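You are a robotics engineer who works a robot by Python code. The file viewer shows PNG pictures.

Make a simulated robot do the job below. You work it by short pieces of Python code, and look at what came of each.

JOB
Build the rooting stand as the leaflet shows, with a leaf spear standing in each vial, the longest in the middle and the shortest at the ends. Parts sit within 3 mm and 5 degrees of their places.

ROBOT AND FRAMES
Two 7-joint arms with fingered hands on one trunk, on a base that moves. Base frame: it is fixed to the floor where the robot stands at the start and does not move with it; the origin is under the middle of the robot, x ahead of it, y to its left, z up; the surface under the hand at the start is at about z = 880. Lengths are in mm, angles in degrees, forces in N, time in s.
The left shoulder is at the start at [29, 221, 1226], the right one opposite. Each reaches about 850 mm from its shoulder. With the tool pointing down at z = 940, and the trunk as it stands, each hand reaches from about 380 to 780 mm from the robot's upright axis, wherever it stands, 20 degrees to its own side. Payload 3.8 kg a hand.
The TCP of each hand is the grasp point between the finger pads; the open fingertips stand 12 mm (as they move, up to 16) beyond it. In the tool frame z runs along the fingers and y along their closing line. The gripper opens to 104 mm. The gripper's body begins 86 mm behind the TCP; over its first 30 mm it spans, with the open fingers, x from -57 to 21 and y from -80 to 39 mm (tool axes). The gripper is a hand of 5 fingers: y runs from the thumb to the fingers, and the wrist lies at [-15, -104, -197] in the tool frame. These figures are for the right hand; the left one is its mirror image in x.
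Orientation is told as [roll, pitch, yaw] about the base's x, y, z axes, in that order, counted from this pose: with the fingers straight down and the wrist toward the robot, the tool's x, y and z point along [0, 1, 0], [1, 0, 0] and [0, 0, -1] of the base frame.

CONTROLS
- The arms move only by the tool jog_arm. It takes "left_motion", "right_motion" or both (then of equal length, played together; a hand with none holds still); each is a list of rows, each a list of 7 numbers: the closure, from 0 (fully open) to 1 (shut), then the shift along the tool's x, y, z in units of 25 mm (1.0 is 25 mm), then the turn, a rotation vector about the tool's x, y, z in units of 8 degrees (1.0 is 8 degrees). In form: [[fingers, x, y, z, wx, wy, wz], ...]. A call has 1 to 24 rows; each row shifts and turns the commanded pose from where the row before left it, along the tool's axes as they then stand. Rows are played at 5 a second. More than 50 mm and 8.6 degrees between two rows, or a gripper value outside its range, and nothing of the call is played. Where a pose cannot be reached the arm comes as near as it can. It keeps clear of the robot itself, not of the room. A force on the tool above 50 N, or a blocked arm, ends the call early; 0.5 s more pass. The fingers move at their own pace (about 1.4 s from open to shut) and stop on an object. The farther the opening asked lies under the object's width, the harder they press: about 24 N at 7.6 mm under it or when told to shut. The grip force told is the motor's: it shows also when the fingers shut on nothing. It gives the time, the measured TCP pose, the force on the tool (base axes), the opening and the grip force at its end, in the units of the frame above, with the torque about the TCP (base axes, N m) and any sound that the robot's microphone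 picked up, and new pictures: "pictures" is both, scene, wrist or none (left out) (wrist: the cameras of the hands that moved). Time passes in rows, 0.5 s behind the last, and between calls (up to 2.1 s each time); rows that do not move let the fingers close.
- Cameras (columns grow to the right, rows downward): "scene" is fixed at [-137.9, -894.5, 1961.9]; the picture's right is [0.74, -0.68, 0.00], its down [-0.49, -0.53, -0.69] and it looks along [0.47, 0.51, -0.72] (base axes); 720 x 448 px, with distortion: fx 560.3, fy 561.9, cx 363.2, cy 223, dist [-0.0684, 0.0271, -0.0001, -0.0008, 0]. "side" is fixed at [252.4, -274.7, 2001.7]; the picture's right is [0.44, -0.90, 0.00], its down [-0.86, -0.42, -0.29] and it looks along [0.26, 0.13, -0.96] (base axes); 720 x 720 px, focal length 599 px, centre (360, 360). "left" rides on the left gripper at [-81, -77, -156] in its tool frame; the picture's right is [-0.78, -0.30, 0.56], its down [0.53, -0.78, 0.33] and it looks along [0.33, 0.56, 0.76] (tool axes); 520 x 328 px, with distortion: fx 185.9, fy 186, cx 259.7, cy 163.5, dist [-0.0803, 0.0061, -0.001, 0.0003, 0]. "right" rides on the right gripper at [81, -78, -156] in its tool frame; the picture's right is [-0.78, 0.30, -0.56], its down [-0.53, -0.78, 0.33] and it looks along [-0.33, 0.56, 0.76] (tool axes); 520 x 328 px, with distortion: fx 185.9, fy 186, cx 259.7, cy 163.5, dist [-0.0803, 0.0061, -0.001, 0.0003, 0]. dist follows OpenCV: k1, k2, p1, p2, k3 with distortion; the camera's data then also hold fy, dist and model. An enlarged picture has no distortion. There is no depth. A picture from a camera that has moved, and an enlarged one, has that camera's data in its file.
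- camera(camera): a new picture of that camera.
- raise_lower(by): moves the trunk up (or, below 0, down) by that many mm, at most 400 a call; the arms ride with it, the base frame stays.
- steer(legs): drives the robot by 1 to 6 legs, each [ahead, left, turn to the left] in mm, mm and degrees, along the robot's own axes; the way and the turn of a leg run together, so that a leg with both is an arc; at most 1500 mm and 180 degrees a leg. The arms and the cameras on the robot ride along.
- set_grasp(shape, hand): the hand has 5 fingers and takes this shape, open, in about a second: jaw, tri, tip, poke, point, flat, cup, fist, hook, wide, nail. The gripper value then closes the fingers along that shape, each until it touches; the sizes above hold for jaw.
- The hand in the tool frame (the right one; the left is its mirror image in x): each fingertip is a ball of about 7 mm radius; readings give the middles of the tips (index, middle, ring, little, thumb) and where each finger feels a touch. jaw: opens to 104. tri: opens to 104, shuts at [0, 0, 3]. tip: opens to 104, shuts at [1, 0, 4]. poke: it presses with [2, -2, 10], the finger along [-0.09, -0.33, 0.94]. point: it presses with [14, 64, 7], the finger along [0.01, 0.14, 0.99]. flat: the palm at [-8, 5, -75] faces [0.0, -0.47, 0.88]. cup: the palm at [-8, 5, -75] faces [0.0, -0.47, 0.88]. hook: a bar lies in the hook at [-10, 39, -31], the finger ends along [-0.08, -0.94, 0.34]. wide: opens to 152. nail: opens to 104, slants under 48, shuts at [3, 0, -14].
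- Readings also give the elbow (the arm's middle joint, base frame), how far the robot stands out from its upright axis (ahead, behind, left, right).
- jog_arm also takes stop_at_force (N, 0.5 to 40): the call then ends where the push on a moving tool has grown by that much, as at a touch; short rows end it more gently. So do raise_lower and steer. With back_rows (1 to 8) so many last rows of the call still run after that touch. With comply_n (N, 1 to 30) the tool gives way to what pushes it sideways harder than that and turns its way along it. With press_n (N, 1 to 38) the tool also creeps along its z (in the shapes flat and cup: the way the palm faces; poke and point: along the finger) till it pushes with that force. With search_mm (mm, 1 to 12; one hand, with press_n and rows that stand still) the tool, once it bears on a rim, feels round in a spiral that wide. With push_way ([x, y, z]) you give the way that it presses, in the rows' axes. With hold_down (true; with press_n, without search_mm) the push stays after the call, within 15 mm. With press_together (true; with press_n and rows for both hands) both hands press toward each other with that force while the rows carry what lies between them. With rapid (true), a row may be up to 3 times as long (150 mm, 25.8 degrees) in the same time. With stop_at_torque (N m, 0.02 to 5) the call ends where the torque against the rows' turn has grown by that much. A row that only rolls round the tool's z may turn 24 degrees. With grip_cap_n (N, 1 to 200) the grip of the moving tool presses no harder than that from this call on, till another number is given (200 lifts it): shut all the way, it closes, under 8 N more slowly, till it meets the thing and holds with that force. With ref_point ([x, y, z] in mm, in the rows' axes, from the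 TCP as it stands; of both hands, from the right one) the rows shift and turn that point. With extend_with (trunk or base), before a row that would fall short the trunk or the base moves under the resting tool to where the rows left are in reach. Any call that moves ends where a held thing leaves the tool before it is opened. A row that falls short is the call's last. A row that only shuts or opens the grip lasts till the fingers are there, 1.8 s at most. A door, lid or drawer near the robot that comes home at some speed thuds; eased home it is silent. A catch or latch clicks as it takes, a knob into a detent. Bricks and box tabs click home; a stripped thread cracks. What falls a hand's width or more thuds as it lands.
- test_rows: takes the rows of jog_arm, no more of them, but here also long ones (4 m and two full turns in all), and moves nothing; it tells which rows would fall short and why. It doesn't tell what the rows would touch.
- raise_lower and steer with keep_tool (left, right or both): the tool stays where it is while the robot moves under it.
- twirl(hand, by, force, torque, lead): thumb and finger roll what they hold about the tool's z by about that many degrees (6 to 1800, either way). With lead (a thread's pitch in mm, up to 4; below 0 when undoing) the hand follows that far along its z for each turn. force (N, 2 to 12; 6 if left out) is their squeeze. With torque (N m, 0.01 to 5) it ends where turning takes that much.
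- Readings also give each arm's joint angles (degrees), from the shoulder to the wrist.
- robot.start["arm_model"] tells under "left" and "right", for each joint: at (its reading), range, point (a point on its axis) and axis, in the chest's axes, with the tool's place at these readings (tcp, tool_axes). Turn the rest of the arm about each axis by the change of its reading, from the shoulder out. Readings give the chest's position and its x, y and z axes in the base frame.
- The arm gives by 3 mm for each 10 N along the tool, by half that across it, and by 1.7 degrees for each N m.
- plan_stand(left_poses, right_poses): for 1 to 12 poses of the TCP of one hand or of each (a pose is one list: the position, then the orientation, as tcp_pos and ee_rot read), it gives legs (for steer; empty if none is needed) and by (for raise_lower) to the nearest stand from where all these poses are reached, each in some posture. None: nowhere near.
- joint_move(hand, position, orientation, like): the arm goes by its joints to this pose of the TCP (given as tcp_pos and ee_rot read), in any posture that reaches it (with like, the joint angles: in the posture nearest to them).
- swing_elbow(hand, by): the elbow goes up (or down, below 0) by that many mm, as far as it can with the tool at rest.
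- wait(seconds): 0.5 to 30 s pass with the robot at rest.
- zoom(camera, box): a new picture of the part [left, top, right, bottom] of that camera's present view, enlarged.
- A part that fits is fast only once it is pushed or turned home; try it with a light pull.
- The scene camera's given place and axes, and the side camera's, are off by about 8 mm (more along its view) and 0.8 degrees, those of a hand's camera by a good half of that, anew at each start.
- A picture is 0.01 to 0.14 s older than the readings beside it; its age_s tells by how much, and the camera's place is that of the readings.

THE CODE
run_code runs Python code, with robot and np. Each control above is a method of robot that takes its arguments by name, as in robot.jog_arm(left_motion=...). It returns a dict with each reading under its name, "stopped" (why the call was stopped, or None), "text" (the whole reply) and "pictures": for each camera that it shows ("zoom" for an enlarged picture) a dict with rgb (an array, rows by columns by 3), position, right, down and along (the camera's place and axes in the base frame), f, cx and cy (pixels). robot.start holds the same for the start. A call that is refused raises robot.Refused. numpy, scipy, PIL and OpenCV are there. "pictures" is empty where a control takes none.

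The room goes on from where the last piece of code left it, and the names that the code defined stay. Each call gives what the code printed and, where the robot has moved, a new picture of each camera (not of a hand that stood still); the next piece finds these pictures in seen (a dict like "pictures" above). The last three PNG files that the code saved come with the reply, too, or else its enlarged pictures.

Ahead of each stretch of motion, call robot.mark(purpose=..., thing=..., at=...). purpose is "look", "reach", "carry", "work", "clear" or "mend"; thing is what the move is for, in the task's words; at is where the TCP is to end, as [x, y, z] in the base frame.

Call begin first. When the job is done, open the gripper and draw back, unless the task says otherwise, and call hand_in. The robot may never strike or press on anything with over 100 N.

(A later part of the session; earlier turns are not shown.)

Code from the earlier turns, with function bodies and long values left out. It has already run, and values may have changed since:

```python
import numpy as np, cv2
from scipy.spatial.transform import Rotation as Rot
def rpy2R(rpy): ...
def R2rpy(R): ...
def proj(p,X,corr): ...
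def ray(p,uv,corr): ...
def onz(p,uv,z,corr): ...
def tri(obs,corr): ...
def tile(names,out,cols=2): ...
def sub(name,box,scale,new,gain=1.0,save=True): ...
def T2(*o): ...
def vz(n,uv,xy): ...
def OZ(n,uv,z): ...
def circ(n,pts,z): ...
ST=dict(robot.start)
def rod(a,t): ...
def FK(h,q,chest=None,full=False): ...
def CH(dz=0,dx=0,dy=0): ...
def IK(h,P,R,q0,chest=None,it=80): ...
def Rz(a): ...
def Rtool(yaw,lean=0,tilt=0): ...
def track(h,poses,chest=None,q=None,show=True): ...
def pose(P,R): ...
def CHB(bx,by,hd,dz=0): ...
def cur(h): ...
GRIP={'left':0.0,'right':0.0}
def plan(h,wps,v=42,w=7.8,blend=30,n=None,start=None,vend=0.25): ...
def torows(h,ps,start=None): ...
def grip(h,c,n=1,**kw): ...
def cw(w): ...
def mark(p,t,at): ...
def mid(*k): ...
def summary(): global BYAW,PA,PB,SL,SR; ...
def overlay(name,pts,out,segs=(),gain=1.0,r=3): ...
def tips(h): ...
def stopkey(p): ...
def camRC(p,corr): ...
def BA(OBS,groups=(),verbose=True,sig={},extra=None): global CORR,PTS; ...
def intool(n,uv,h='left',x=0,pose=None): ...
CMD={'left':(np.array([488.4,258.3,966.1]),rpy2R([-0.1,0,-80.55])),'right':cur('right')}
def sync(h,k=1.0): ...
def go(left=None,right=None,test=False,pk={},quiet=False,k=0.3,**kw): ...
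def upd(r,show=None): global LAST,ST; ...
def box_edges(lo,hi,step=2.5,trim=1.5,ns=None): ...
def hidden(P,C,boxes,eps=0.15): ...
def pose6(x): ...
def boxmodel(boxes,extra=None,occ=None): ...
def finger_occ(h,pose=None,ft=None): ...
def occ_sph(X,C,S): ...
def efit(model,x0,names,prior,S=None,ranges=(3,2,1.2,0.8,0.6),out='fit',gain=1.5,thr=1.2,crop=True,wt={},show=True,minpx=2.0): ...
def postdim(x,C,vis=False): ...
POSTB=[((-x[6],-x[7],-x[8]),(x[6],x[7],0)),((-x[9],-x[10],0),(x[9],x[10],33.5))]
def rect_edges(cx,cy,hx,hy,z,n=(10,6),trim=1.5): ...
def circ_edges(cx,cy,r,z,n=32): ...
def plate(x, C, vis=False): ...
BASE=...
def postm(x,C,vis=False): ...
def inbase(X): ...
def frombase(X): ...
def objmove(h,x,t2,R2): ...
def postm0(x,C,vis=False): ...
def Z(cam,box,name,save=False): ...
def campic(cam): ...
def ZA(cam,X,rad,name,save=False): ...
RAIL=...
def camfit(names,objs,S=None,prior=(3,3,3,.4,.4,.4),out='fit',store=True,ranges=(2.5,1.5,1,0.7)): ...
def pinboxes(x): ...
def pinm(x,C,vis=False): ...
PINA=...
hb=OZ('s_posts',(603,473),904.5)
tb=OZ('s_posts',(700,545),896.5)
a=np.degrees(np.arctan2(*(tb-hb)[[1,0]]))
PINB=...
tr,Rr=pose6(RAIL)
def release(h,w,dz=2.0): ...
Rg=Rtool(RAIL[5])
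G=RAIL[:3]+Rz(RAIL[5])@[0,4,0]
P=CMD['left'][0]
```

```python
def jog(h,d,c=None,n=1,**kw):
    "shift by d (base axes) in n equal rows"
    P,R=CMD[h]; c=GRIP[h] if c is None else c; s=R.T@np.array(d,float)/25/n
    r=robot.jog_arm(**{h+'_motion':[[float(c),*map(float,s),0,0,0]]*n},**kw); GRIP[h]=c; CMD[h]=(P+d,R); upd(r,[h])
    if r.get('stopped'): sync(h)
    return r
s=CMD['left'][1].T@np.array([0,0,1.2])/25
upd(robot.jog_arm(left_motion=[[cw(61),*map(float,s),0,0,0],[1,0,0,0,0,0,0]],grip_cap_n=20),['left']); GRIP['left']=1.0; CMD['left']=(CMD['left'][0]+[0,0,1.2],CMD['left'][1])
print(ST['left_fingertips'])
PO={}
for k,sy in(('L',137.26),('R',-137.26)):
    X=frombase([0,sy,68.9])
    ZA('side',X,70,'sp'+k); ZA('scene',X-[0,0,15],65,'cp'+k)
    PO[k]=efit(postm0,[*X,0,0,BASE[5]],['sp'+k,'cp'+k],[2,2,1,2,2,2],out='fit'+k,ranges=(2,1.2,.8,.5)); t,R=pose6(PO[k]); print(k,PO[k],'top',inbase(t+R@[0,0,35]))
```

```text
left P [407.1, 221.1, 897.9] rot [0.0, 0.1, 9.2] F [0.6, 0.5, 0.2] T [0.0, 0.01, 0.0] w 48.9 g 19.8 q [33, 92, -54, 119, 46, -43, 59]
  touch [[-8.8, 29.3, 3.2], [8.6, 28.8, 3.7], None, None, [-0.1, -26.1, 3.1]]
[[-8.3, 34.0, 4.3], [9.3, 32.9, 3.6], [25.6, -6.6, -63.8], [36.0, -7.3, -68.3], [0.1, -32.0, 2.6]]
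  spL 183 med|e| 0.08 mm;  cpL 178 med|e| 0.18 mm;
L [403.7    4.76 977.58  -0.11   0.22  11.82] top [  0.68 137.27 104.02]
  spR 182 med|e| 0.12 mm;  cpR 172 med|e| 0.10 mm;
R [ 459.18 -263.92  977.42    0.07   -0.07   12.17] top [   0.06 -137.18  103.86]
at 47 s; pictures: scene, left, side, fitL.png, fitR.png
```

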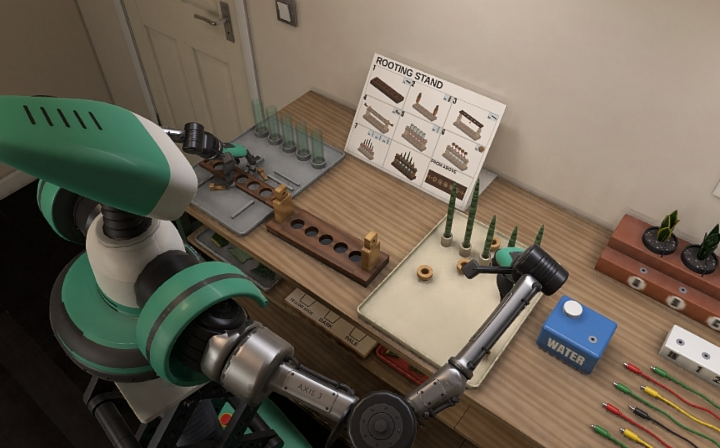

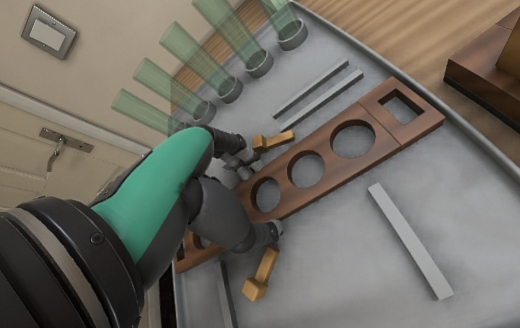

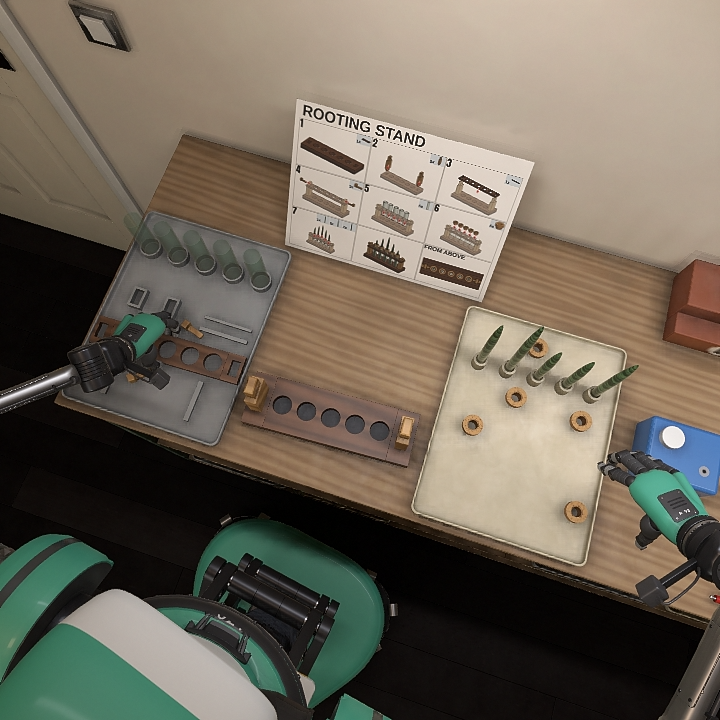

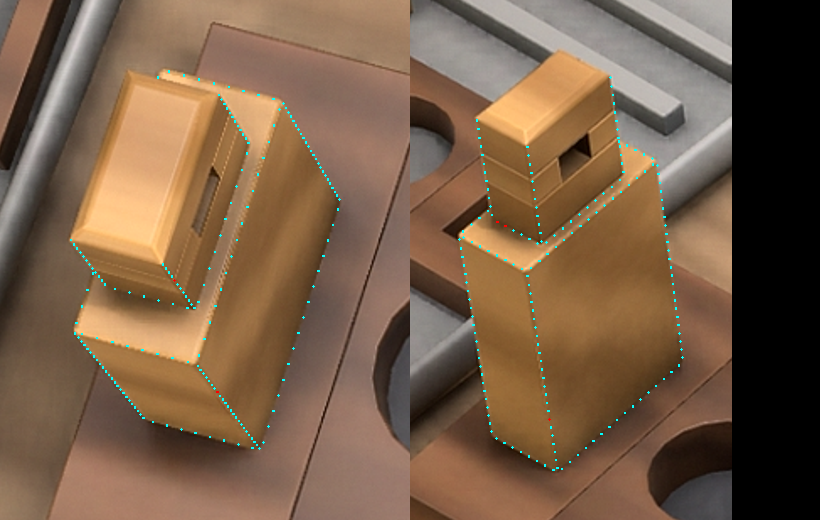

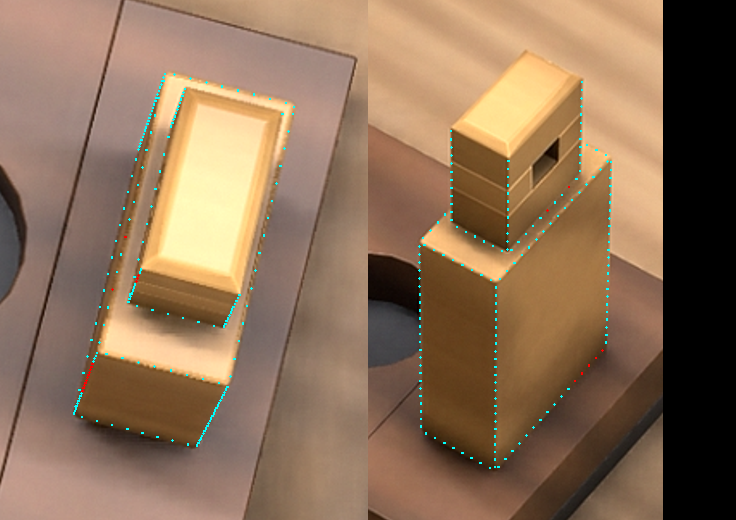

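```python
P=CMD['left'][0]; Rp=Rtool(BASE[5])
tgt=frombase([0.3,4.5,0]); tgt[2]=1044
mark('carry','rail',tgt)
W=[(P+[0,0,140],None,1),(P+[5,-50,175],None,1),(tgt+[0,30,28],Rp,1),(tgt,None,1)]
go(left=W,test=True,pk=dict(v=36,blend=25))
go(left=W,pk=dict(v=36,blend=25))
P,R=cur('left')
def railpics(z):
    for k,sy in(('L',120),('R',-120)):
        X=frombase([0,sy,0]); X[2]=z; ZA('side',X,75,'sr'+k); ZA('scene',X,70,'cr'+k)
    return ['srL','srR','crL','crR']
N=railpics(1040)
x=efit(plate,[*(P+R@[-5,0,-3]),0,0,BASE[5],*RAIL[6:]],N,[4,4,4,4,6,3,0,0,0,0,0,0,0],S=finger_occ('left'),ranges=(6,4,2,1.2,.8,.5)); print(x)
```

```text
left 17 rows: every row is in reach
left P [432.2, -126.2, 1041.5] rot [-0.1, -0.2, 11.6] F [1.1, -0.3, -1.4] T [-0.03, 0.02, 0.05] w 48.1 g 19.2 q [75, 31, -69, 118, 42, -106, 83]
  touch [[-8.3, 29.0, 4.2], [8.6, 28.9, 3.7], None, None, [1.3, -26.8, 2.8]]
  meas-cmd [ 1.7  -0.99 -2.5 ]
  srL 90 med|e| 0.10 mm;  srR 126 med|e| 0.07 mm;  crL 109 med|e| 0.09 mm;  crR 157 med|e| 0.09 mm;
[ 434.9  -127.9  1044.47   -0.14   -0.15   11.29   27.88  152.08  137.3    15.61    8.76   46.74   18.11]
at 51 s; pictures: scene, left, side, fit.png
```

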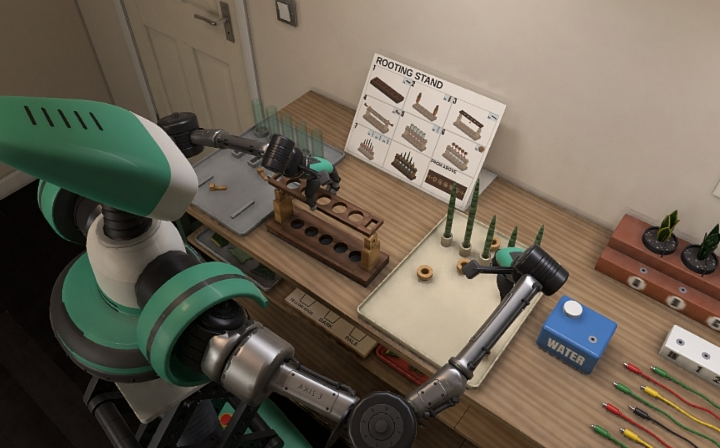

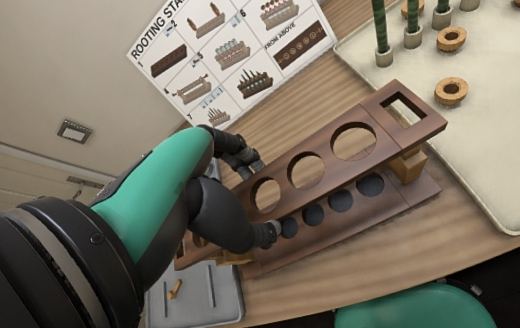

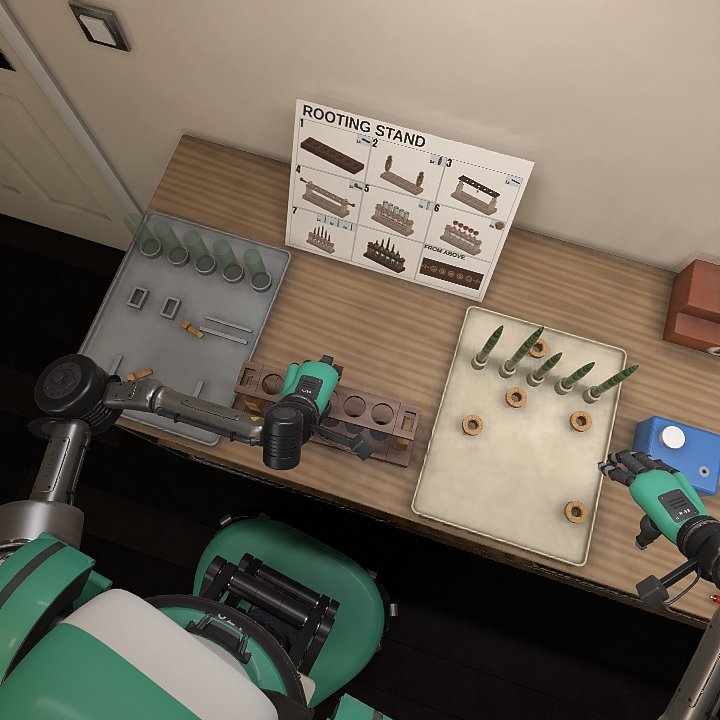

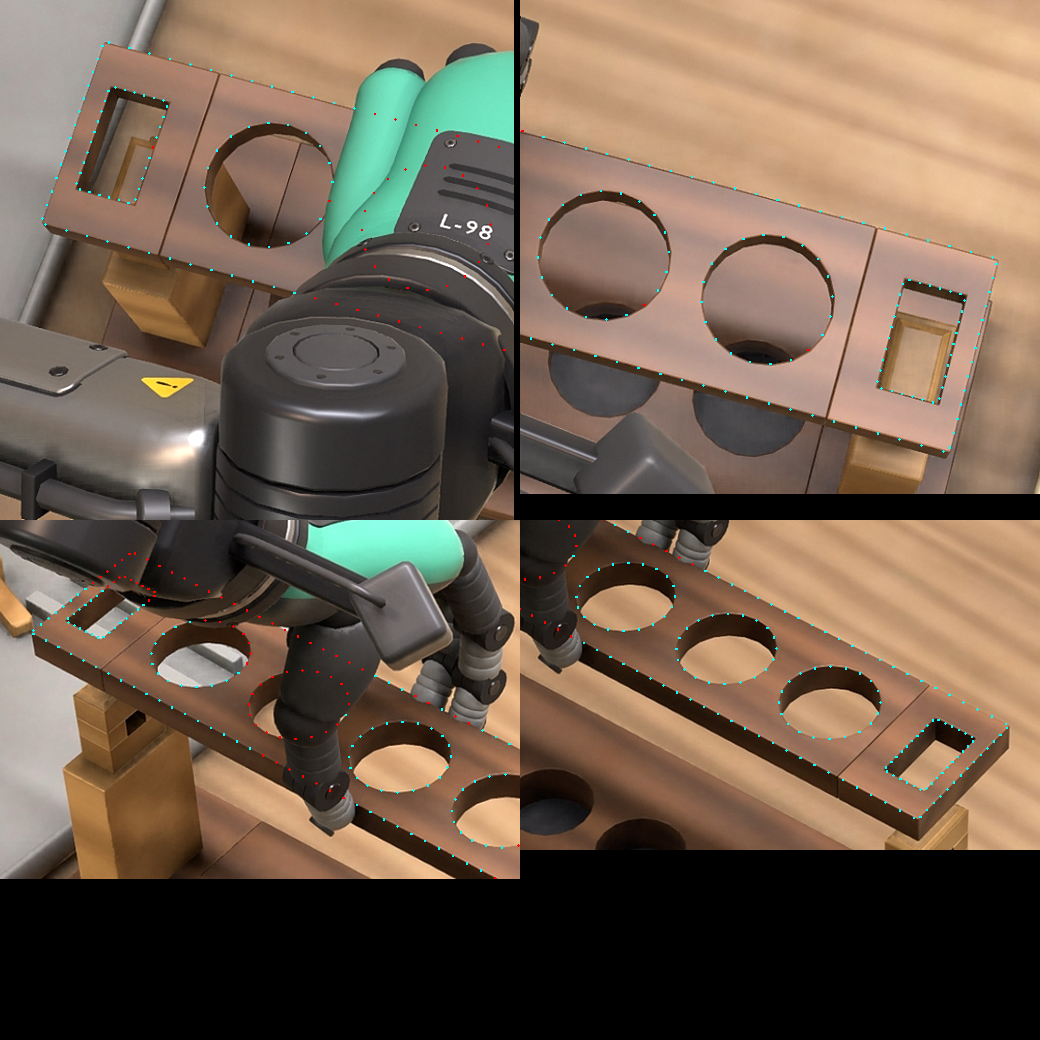

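```python
c=frombase([0.37,0.05,0]); Rt=Rz(BASE[5]-0.13)
P1_,R1_=objmove('left',x,[c[0],c[1],1029],Rt)
P2_,R2_=objmove('left',x,[c[0],c[1],988.8-2.5],Rt)
mark('carry','rail',P2_+[0,0,2.5])
r=go(left=[(P1_,R1_,1),(P2_,R2_,1)],pk=dict(v=4.5,w=1,blend=1.5,vend=0.75),stop_at_force=5)
print('expected seated z',P2_[2]+2.5)
P,R=cur('left'); z=1044.47-(1041.5-P[2])
N=railpics(z)
x=efit(plate,[c[0],c[1],z,0,0,BASE[5],*RAIL[6:]],N,[4,4,4,4,6,3,0,0,0,0,0,0,0],S=finger_occ('left'),ranges=(3,2,1.2,.8,.5)); print(x,inbase(x[:3]))
```

```text
left P [428.9, -126.7, 986.4] rot [0.0, -0.1, 12.1] F [0.3, -0.2, 3.6] T [-0.02, 0.09, -0.04] w 48.1 g 19.9 q [70, 32, -75, 118, 36, -101, 86]
  touch [[-7.6, 28.9, 3.0], [9.1, 29.0, 4.3], None, None, [1.0, -26.5, 2.9]]
  meas-cmd [1.33 0.48 1.3 ]
expected seated z 987.5951755369659
  srL 77 med|e| 0.30 mm;  srR 125 med|e| 0.11 mm;  crL 105 med|e| 0.09 mm;  crR 140 med|e| 0.09 mm;
[ 431.49 -129.13  989.65    0.02    0.25   12.02   27.88  152.08  137.3    15.61    8.76   46.74   18.11] [ 0.46  0.46 81.08]
at 54 s; pictures: scene, left, side, fit.png
```

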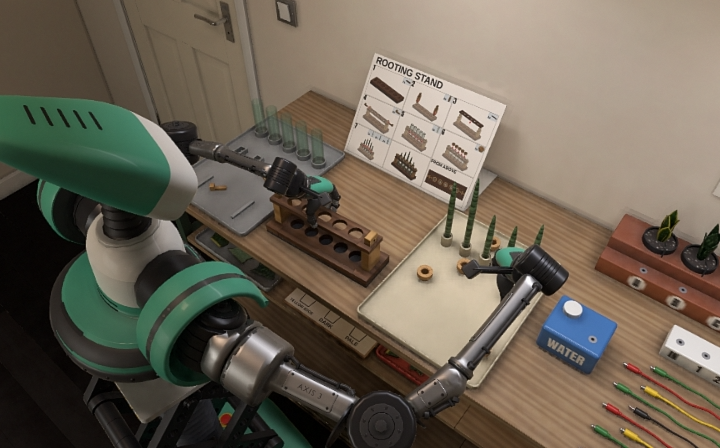

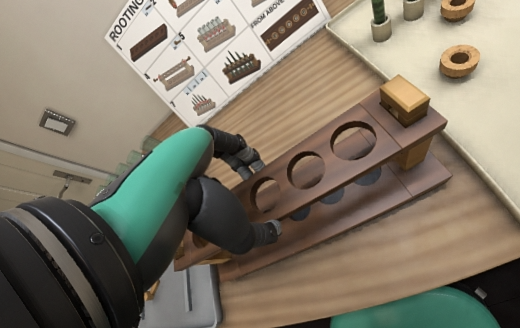

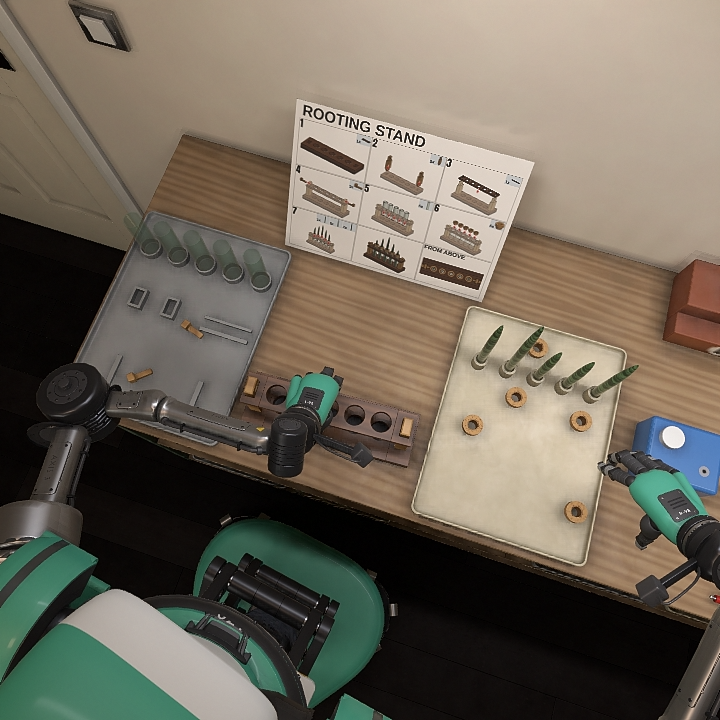

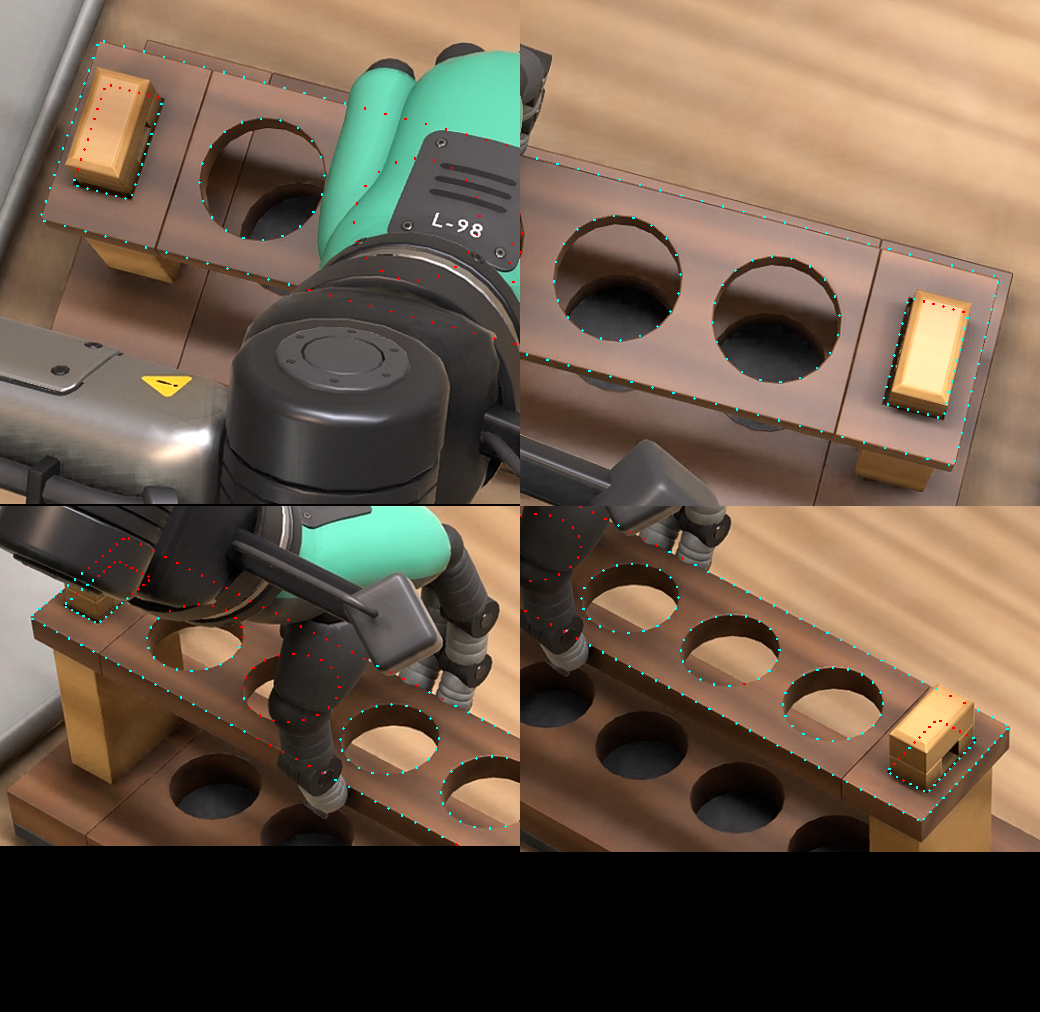

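```python
PINB=efit(pinm,PINB,[ZA('side',PINB[:3],40,'sB') and 'sB',ZA('scene',PINB[:3],40,'cB') and 'cB'],[3,3,0,0,0,4,0,0,0,0,0,0],ranges=(2,1.5,1,.7,.5),out='fitB'); print(PINB)
P=cur('left')[0]
mark('clear','rail',P+[0,0,60])
release('left',74,1.2)
t,R=pose6(PINB); Rg=Rtool(PINB[5]+90); G=t+R@[-7,0,0]
mark('reach','left pin',[G[0],G[1],900])
go(left=[(P+[0,0,62],None,None),([450,60,1050],None,None),([G[0],G[1]-15,1000],Rg,0.2),([G[0],G[1],965],None,None)],pk=dict(blend=22))
upd(robot.set_grasp(shape='tip',hand='left'),['left']); GRIP['left']=0.0; print(ST['left_fingertips'])
```

```text
sB 122 med|e| 0.15 mm;  cB 78 med|e| 0.29 mm;
[468.21 203.72 888.47   0.43  -0.07 -99.26  11.88   7.69  16.73  31.4    5.08   7.82]
left P [429.0, -126.8, 986.6] rot [0.0, -0.1, 12.2] F [0.22, -0.06, 0.67] T [0.02, -0.02, -0.01] w 74.1 g 0.1 q [70, 32, -74, 118, 36, -101, 86]
left P [466.4, 212.2, 965.4] rot [-0.1, 0.5, -9.0] F [-0.5, 0.0, -1.1] T [0.01, 0.0, 0.0] w 82.0 g 0.1 q [55, 84, -60, 107, 74, -48, 18]
  meas-cmd [-2.94  1.57  0.4 ]
left P [466.3, 212.0, 965.8] rot [-0.1, 0.4, -9.0] F [-0.8, -0.2, 0.5] T [0.01, -0.02, -0.02] w 96.9 g 0.0 q [55, 84, -60, 107, 74, -48, 18]
[[0.1, 57.9, 1.5], [9.5, -4.2, -42.9], [24.2, -6.6, -55.4], [36.2, -9.2, -62.0], [0.3, -58.7, 1.7]]
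at 61 s; pictures: scene, left, side, fitB.png
```

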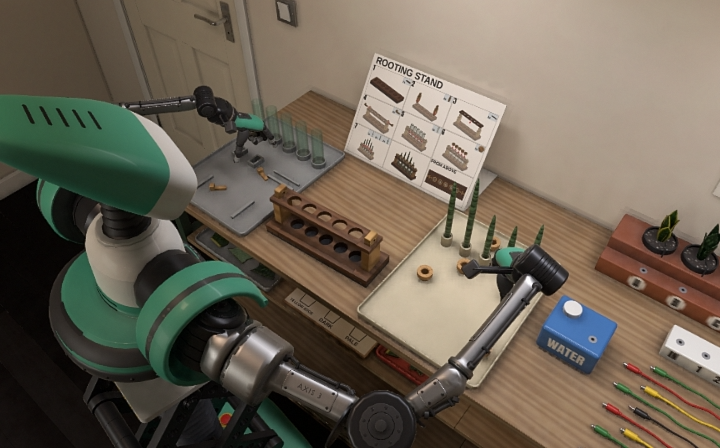

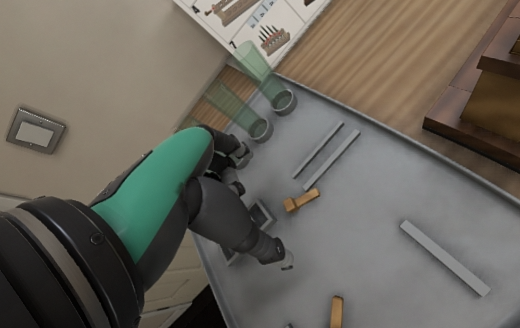

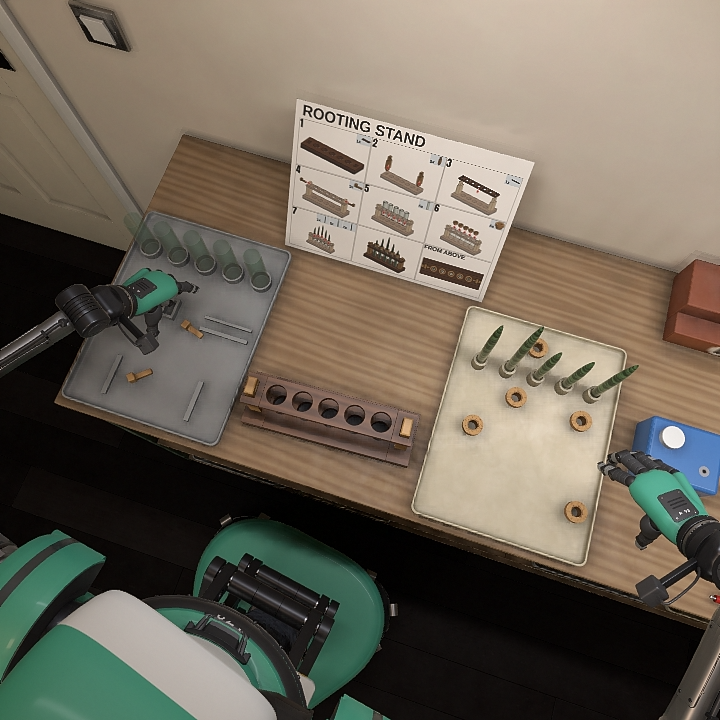

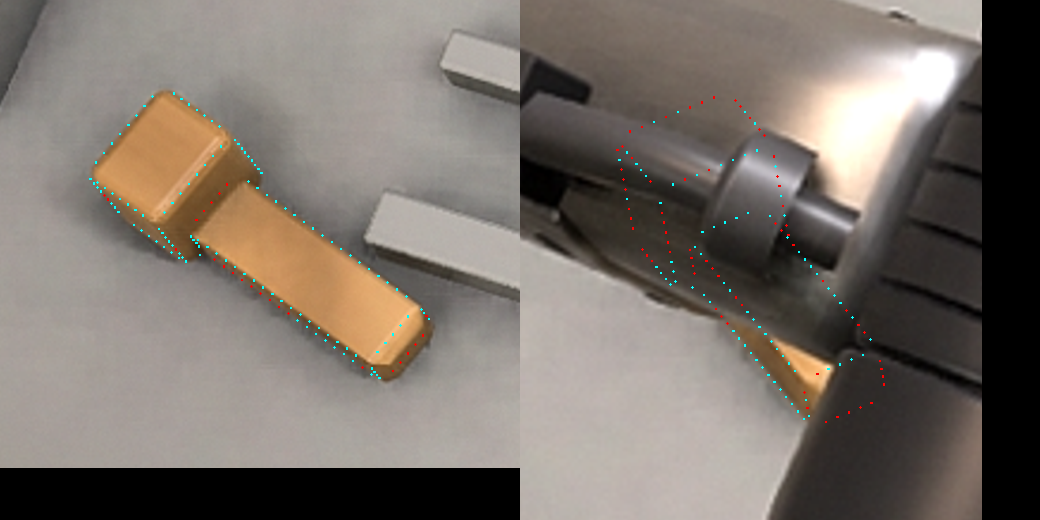

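```python
N=railpics(990)
RS=efit(plate,[c[0],c[1],989.3,0,0,BASE[5],*RAIL[6:]],N,[2,2,2,1,1,1,0,0,0,0,0,0,0],ranges=(1.5,1,.8,.5),out=None); print(RS,inbase(RS[:3]))
def posth(x,C,vis=False):
    "post with its pin hole; the rail hides the lower part of the tenon. x[6:9]: hole half width, bottom, top"
    E=[box_edges(*POSTB[0],ns=(16,8,24)),box_edges((-14.76,-7.87,12),(14.76,7.87,33.5),ns=(10,6,10))]
    for s in(-1,1):
        p,t=rect_edges(0,(x[7]+x[8])/2,x[6],(x[8]-x[7])/2,s*7.87,(7,6),1); E.append((p[:,[0,2,1]],t[:,[0,2,1]]))
    P=np.vstack([e[0] for e in E]); T=np.vstack([e[1] for e in E]); t,R=pose6(x)
    if vis: return ~hidden(P,R.T@(C-t),POSTB+[((-27.9,-15 if inbase(t)[1]<0 else -300,0.2),(27.9,300 if inbase(t)[1]<0 else 15,11.7))])&(P[:,2]<33)&(np.abs(P[:,2]-12)>0.01)
    return P@R.T+t,T@R.T
for k in 'LR':
    X=PO[k][:3]; ZA('side',X,70,'sp'+k); ZA('scene',X-[0,0,15],65,'cp'+k)
    PO[k]=efit(posth,[*PO[k][:6],5.4,12.3,21.2],['sp'+k,'cp'+k],[1,1,1,1,1,1,.5,.5,.5],out='fit'+k,ranges=(1.2,.8,.5)); t,R=pose6(PO[k]); print(k,PO[k],'hole',inbase(t+R@[0,0,16.7]))
sync('left',0.8)
mark('reach','left pin',[G[0],G[1],901])
go(left=[([G[0],G[1],925],Rg,cw(30)),([G[0],G[1],901],None,None)],pk=dict(v=14,blend=5))
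print(G,ST['left_fingertips'])
P,R=cur('left')
ZA('scene',P,40,'c8'); ZA('left',P-[0,0,5],40,'l8'); ZA('side',P,40,'s8')
tile([overlay('c8',tips('left'),None,gain=1.5),overlay('l8',tips('left'),None,gain=1.3),overlay('s8',tips('left'),None,gain=1.3)],'t2',2)
```

```text
srL 120 med|e| 0.15 mm;  srR 125 med|e| 0.11 mm;  crL 158 med|e| 0.09 mm;  crR 160 med|e| 0.10 mm;
[ 431.61 -129.1   989.57   -0.04    0.12   11.94   27.88  152.08  137.3    15.61    8.76   46.74   18.11] [ 0.6   0.47 81.01]
  spL 93 med|e| 0.07 mm;  cpL 121 med|e| 0.12 mm;
L [403.56   5.02 977.49  -0.23   0.24  11.91   5.38  12.55  21.58] hole [  0.53 137.56  85.62]
  spR 98 med|e| 0.15 mm;  cpR 143 med|e| 0.09 mm;
R [ 459.1  -264.05  977.4     0.14   -0.26   12.01    5.42   13.1    21.94] hole [  -0.07 -137.3    85.54]
left P [470.5, 209.6, 899.4] rot [-0.1, 0.2, -9.3] F [-0.7, 0.0, -0.3] T [0.0, 0.03, 0.01] w 32.6 g 0.0 q [50, 81, -63, 103, 67, -40, 20]
  meas-cmd [ 1.16 -1.03 -1.6 ]
[469.34 210.63 888.47] [[-1.3, 21.1, 3.9], [9.0, -4.6, -47.4], [25.0, -7.3, -55.2], [36.2, -9.2, -62.0], [0.1, -25.0, 3.7]]
at 66 s; pictures: scene, left, side, fitL.png, fitR.png, t2.png
```

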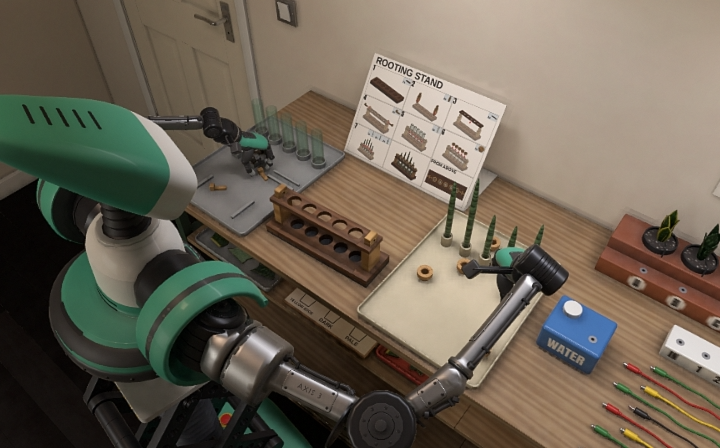

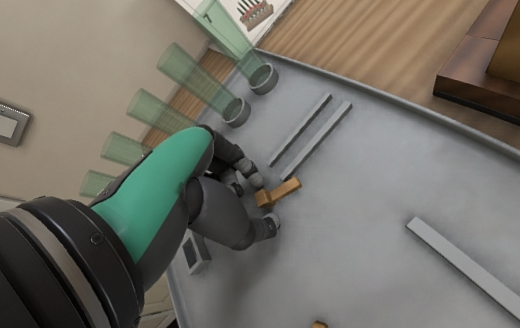

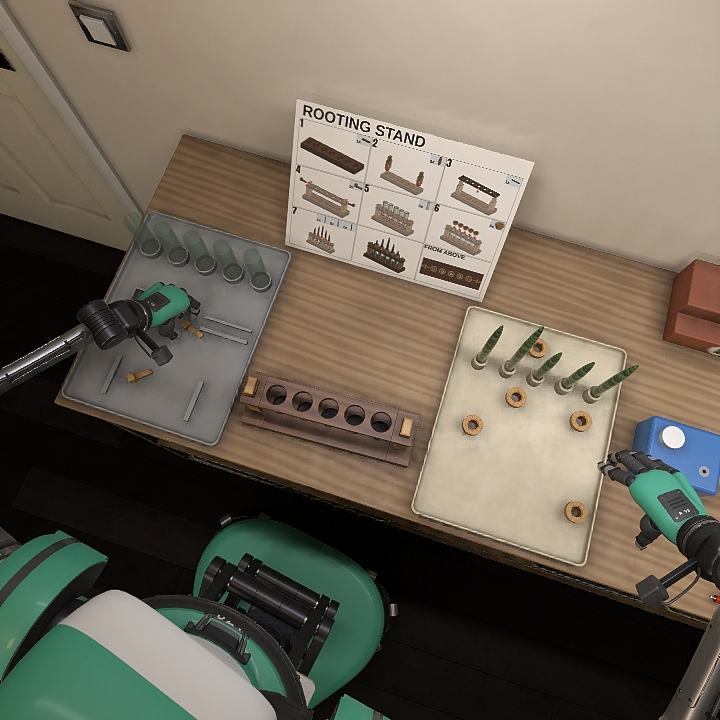

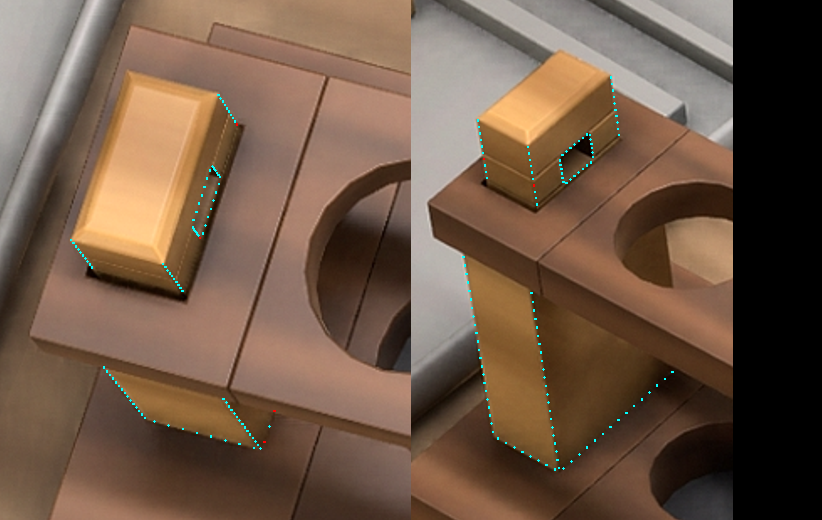

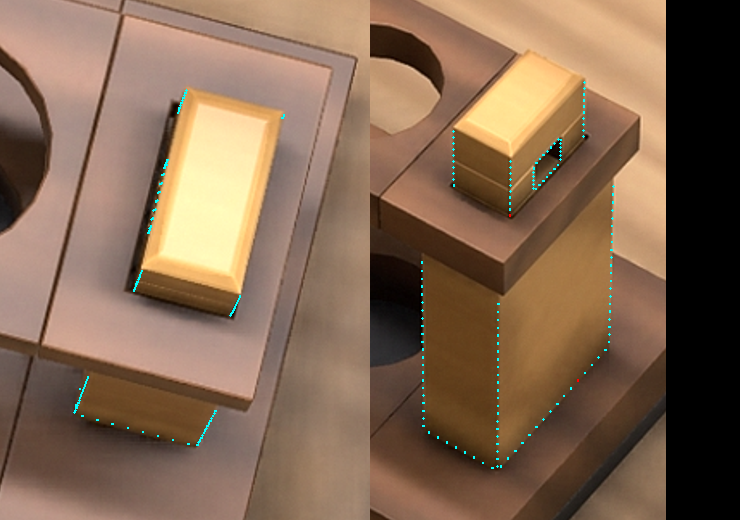

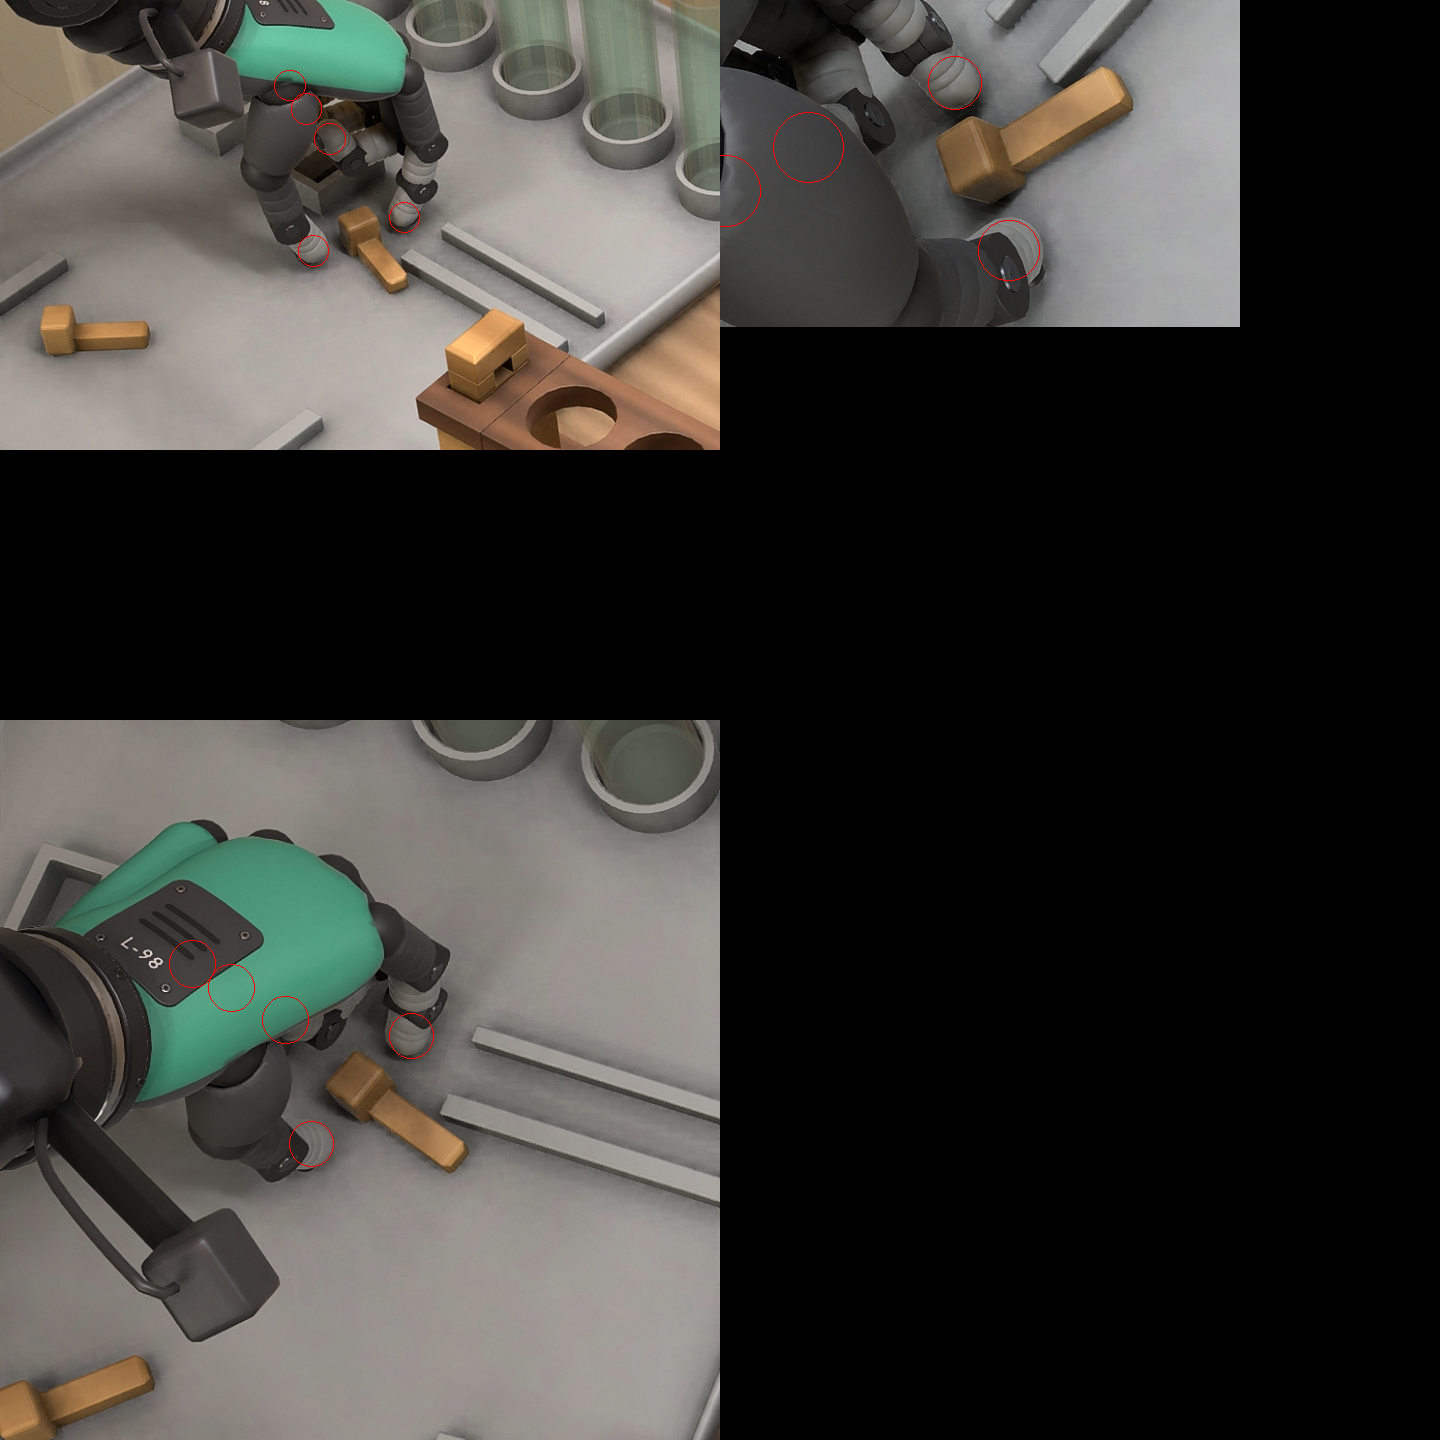

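```python
def shiftclose(h,d,w,cap):
    s=CMD[h][1].T@np.array(d,float)/25
    r=upd(robot.jog_arm(**{h+'_motion':[[cw(w),*map(float,s),0,0,0],[1,0,0,0,0,0,0]]},grip_cap_n=cap),[h]); GRIP[h]=1.0; CMD[h]=(CMD[h][0]+d,CMD[h][1]); print('  tips',ST[h+'_fingertips']); return r
mark('reach','left pin',cur('left')[0]+[0.4,1.5,0.7])
shiftclose('left',[0.4,1.5,0.7],24,12)
P,R=cur('left')
ZA('scene',P,40,'c8'); ZA('left',P-[0,0,5],40,'l8'); ZA('side',P,40,'s8')
x=efit(pinm,PINB,['s8','c8','l8'],[3,3,2,5,5,8,0,0,0,0,0,0],ranges=(3,2,1.5,1,.7,.5),S=finger_occ('left'),wt={'l8':.3}); print(x)
t,Ro=pose6(x); print('in tool',R.T@(t-P))
```

```text
left P [469.5, 211.7, 901.6] rot [-0.1, 0.1, -9.3] F [-0.1, -0.1, 1.1] T [-0.04, -0.03, -0.01] w 11.8 g 11.9 q [50, 81, -63, 103, 68, -40, 20]
  touch [[-1.3, 6.4, 4.5], None, None, None, [-0.6, -9.4, 2.3]]
  tips [[-1.3, 12.7, 4.5], [8.7, -3.4, -49.2], [25.1, -6.3, -56.6], [35.3, -6.9, -64.4], [0.2, -13.6, 3.4]]
  s8 111 med|e| 0.16 mm;  c8 128 med|e| 0.22 mm;  l8 114 med|e| 0.22 mm;
[ 468.31  204.06  888.4    -0.72   -0.34 -100.88   11.88    7.69   16.73   31.4     5.08    7.82]
in tool [-7.71  0.08 13.21]
at 68 s; pictures: scene, left, side, fit.png
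```

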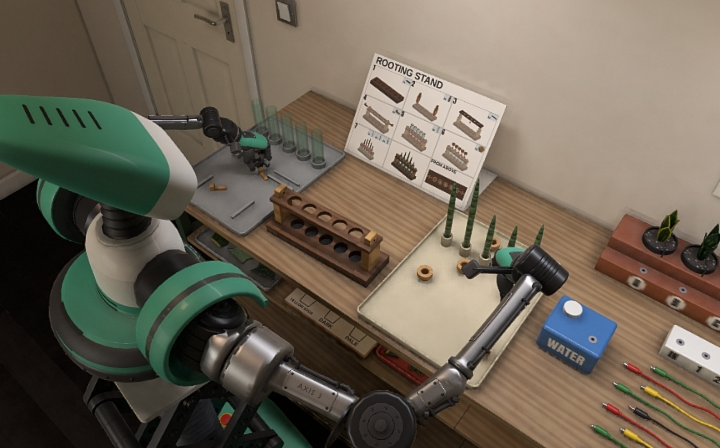

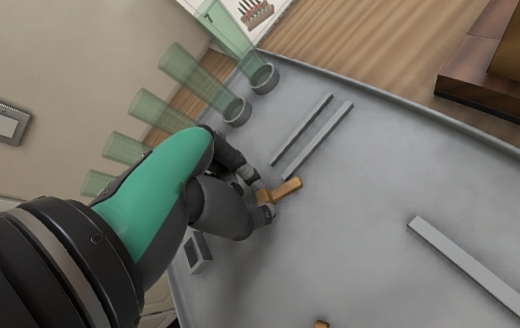

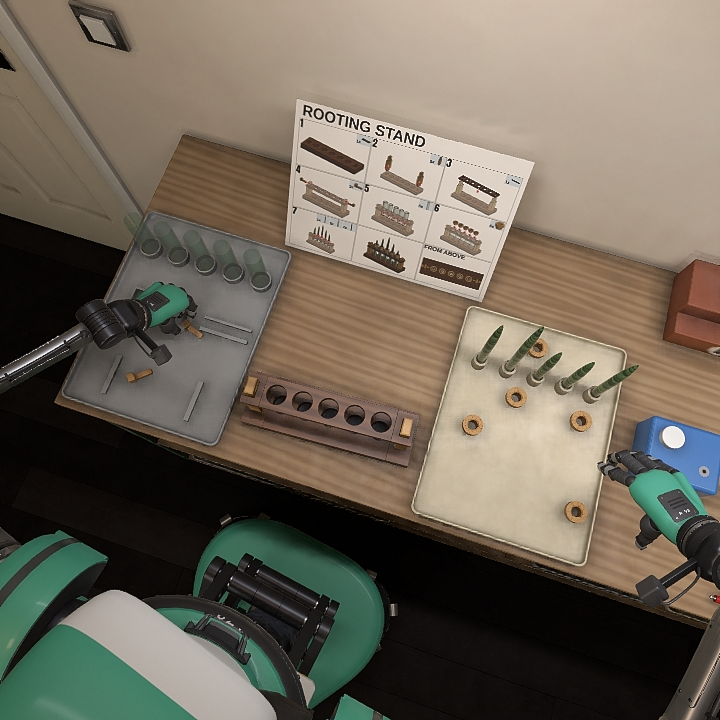

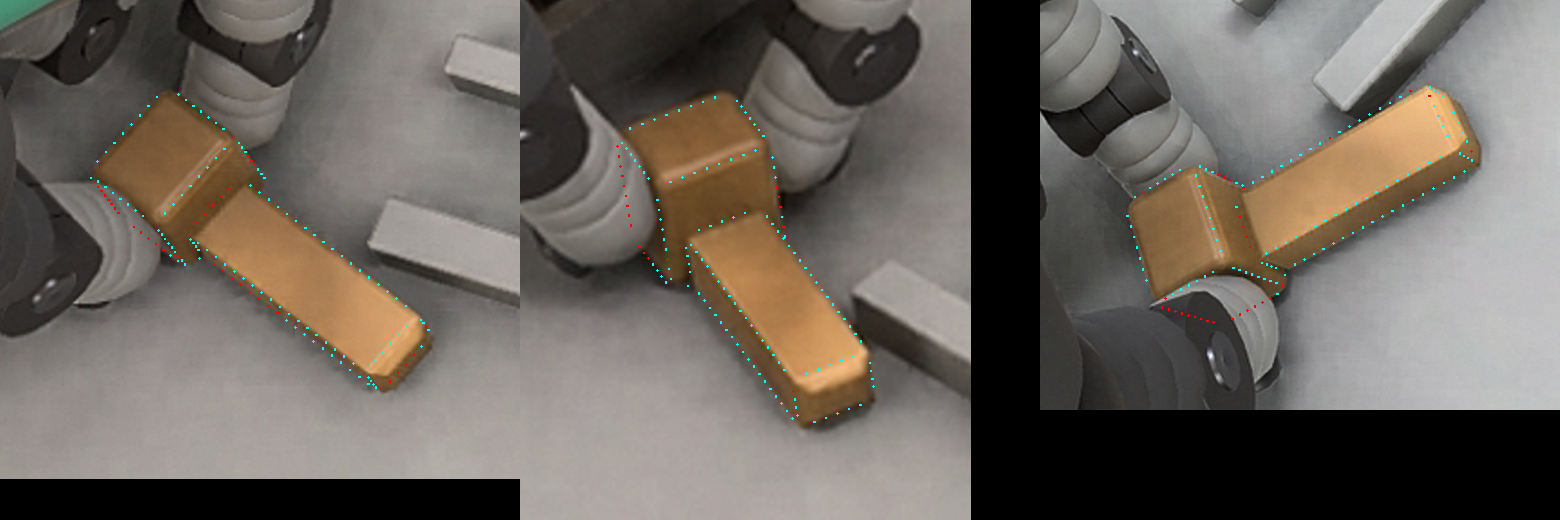

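```python
Rpin=Rz(BASE[5]-90)
P1_,R1_=objmove('left',x,frombase([0.5,189,83.5]),Rpin)
P=CMD['left'][0]; ox=frombase([0,1,0])-frombase([0,0,0])
mark('carry','left pin',P1_)
go(left=[(P+[0,0,55],None,1),(P1_+ox*35+[0,0,12],R1_,1),(P1_,None,1)],pk=dict(v=32,blend=20))
def fitpin(x0,sig=3,extra=True):
    P,R=cur('left'); t,Ro=pose6(x0); X=t+Ro@[12,0,5]
    ZA('scene',X,40,'c8'); ZA('left',X,45,'l8'); ZA('side',X,40,'s8')
    return efit(pinm,x0,['s8','c8','l8'],[sig,sig,sig,4,4,4,0,0,0,0,0,0],ranges=(3,2,1.5,1,.7,.5),S=finger_occ('left'),wt={'l8':.3})
def carried(x,P0,R0_,h='left'):
    "pose vector of the held thing now, if it rode with the hand since (P0,R0_)"
    P,R=cur(h); t,Ro=pose6(x); D=R@R0_.T; y=np.array(x,float); y[:3]=P+D@(t-P0); y[3:6]=Rot.from_matrix(D@Ro).as_euler('xyz',degrees=True); return y
x=fitpin(carried(x,np.array([469.5,211.7,901.6]),rpy2R([-0.1,0.1,-9.3]))); print(x)
t,Ro=pose6(x); print('origin',inbase(t),'tip centre',inbase(t+Ro@[33,0,3.9]))
```

```text
left P [391.2, 63.9, 1005.0] rot [0.0, -0.7, 13.4] F [-0.8, -0.1, -0.5] T [-0.01, -0.02, -0.03] w 10.8 g 11.9 q [59, 74, -60, 137, 45, -84, 75]
  touch [[-1.6, 6.7, 4.7], None, None, None, [-0.3, -8.7, 3.1]]
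  meas-cmd [-0.41  0.7   0.07]
  s8 103 med|e| 0.07 mm;  c8 107 med|e| 0.10 mm;  l8 46 med|e| 0.30 mm;
[392.75  56.61 991.77  -0.29   1.51 -78.54  11.88   7.69  16.73  31.4    5.08   7.82]
origin [  0.39 190.2   83.21] tip centre [  0.24 157.11  86.24]
at 70 s; pictures: scene, left, side, fit.png
```

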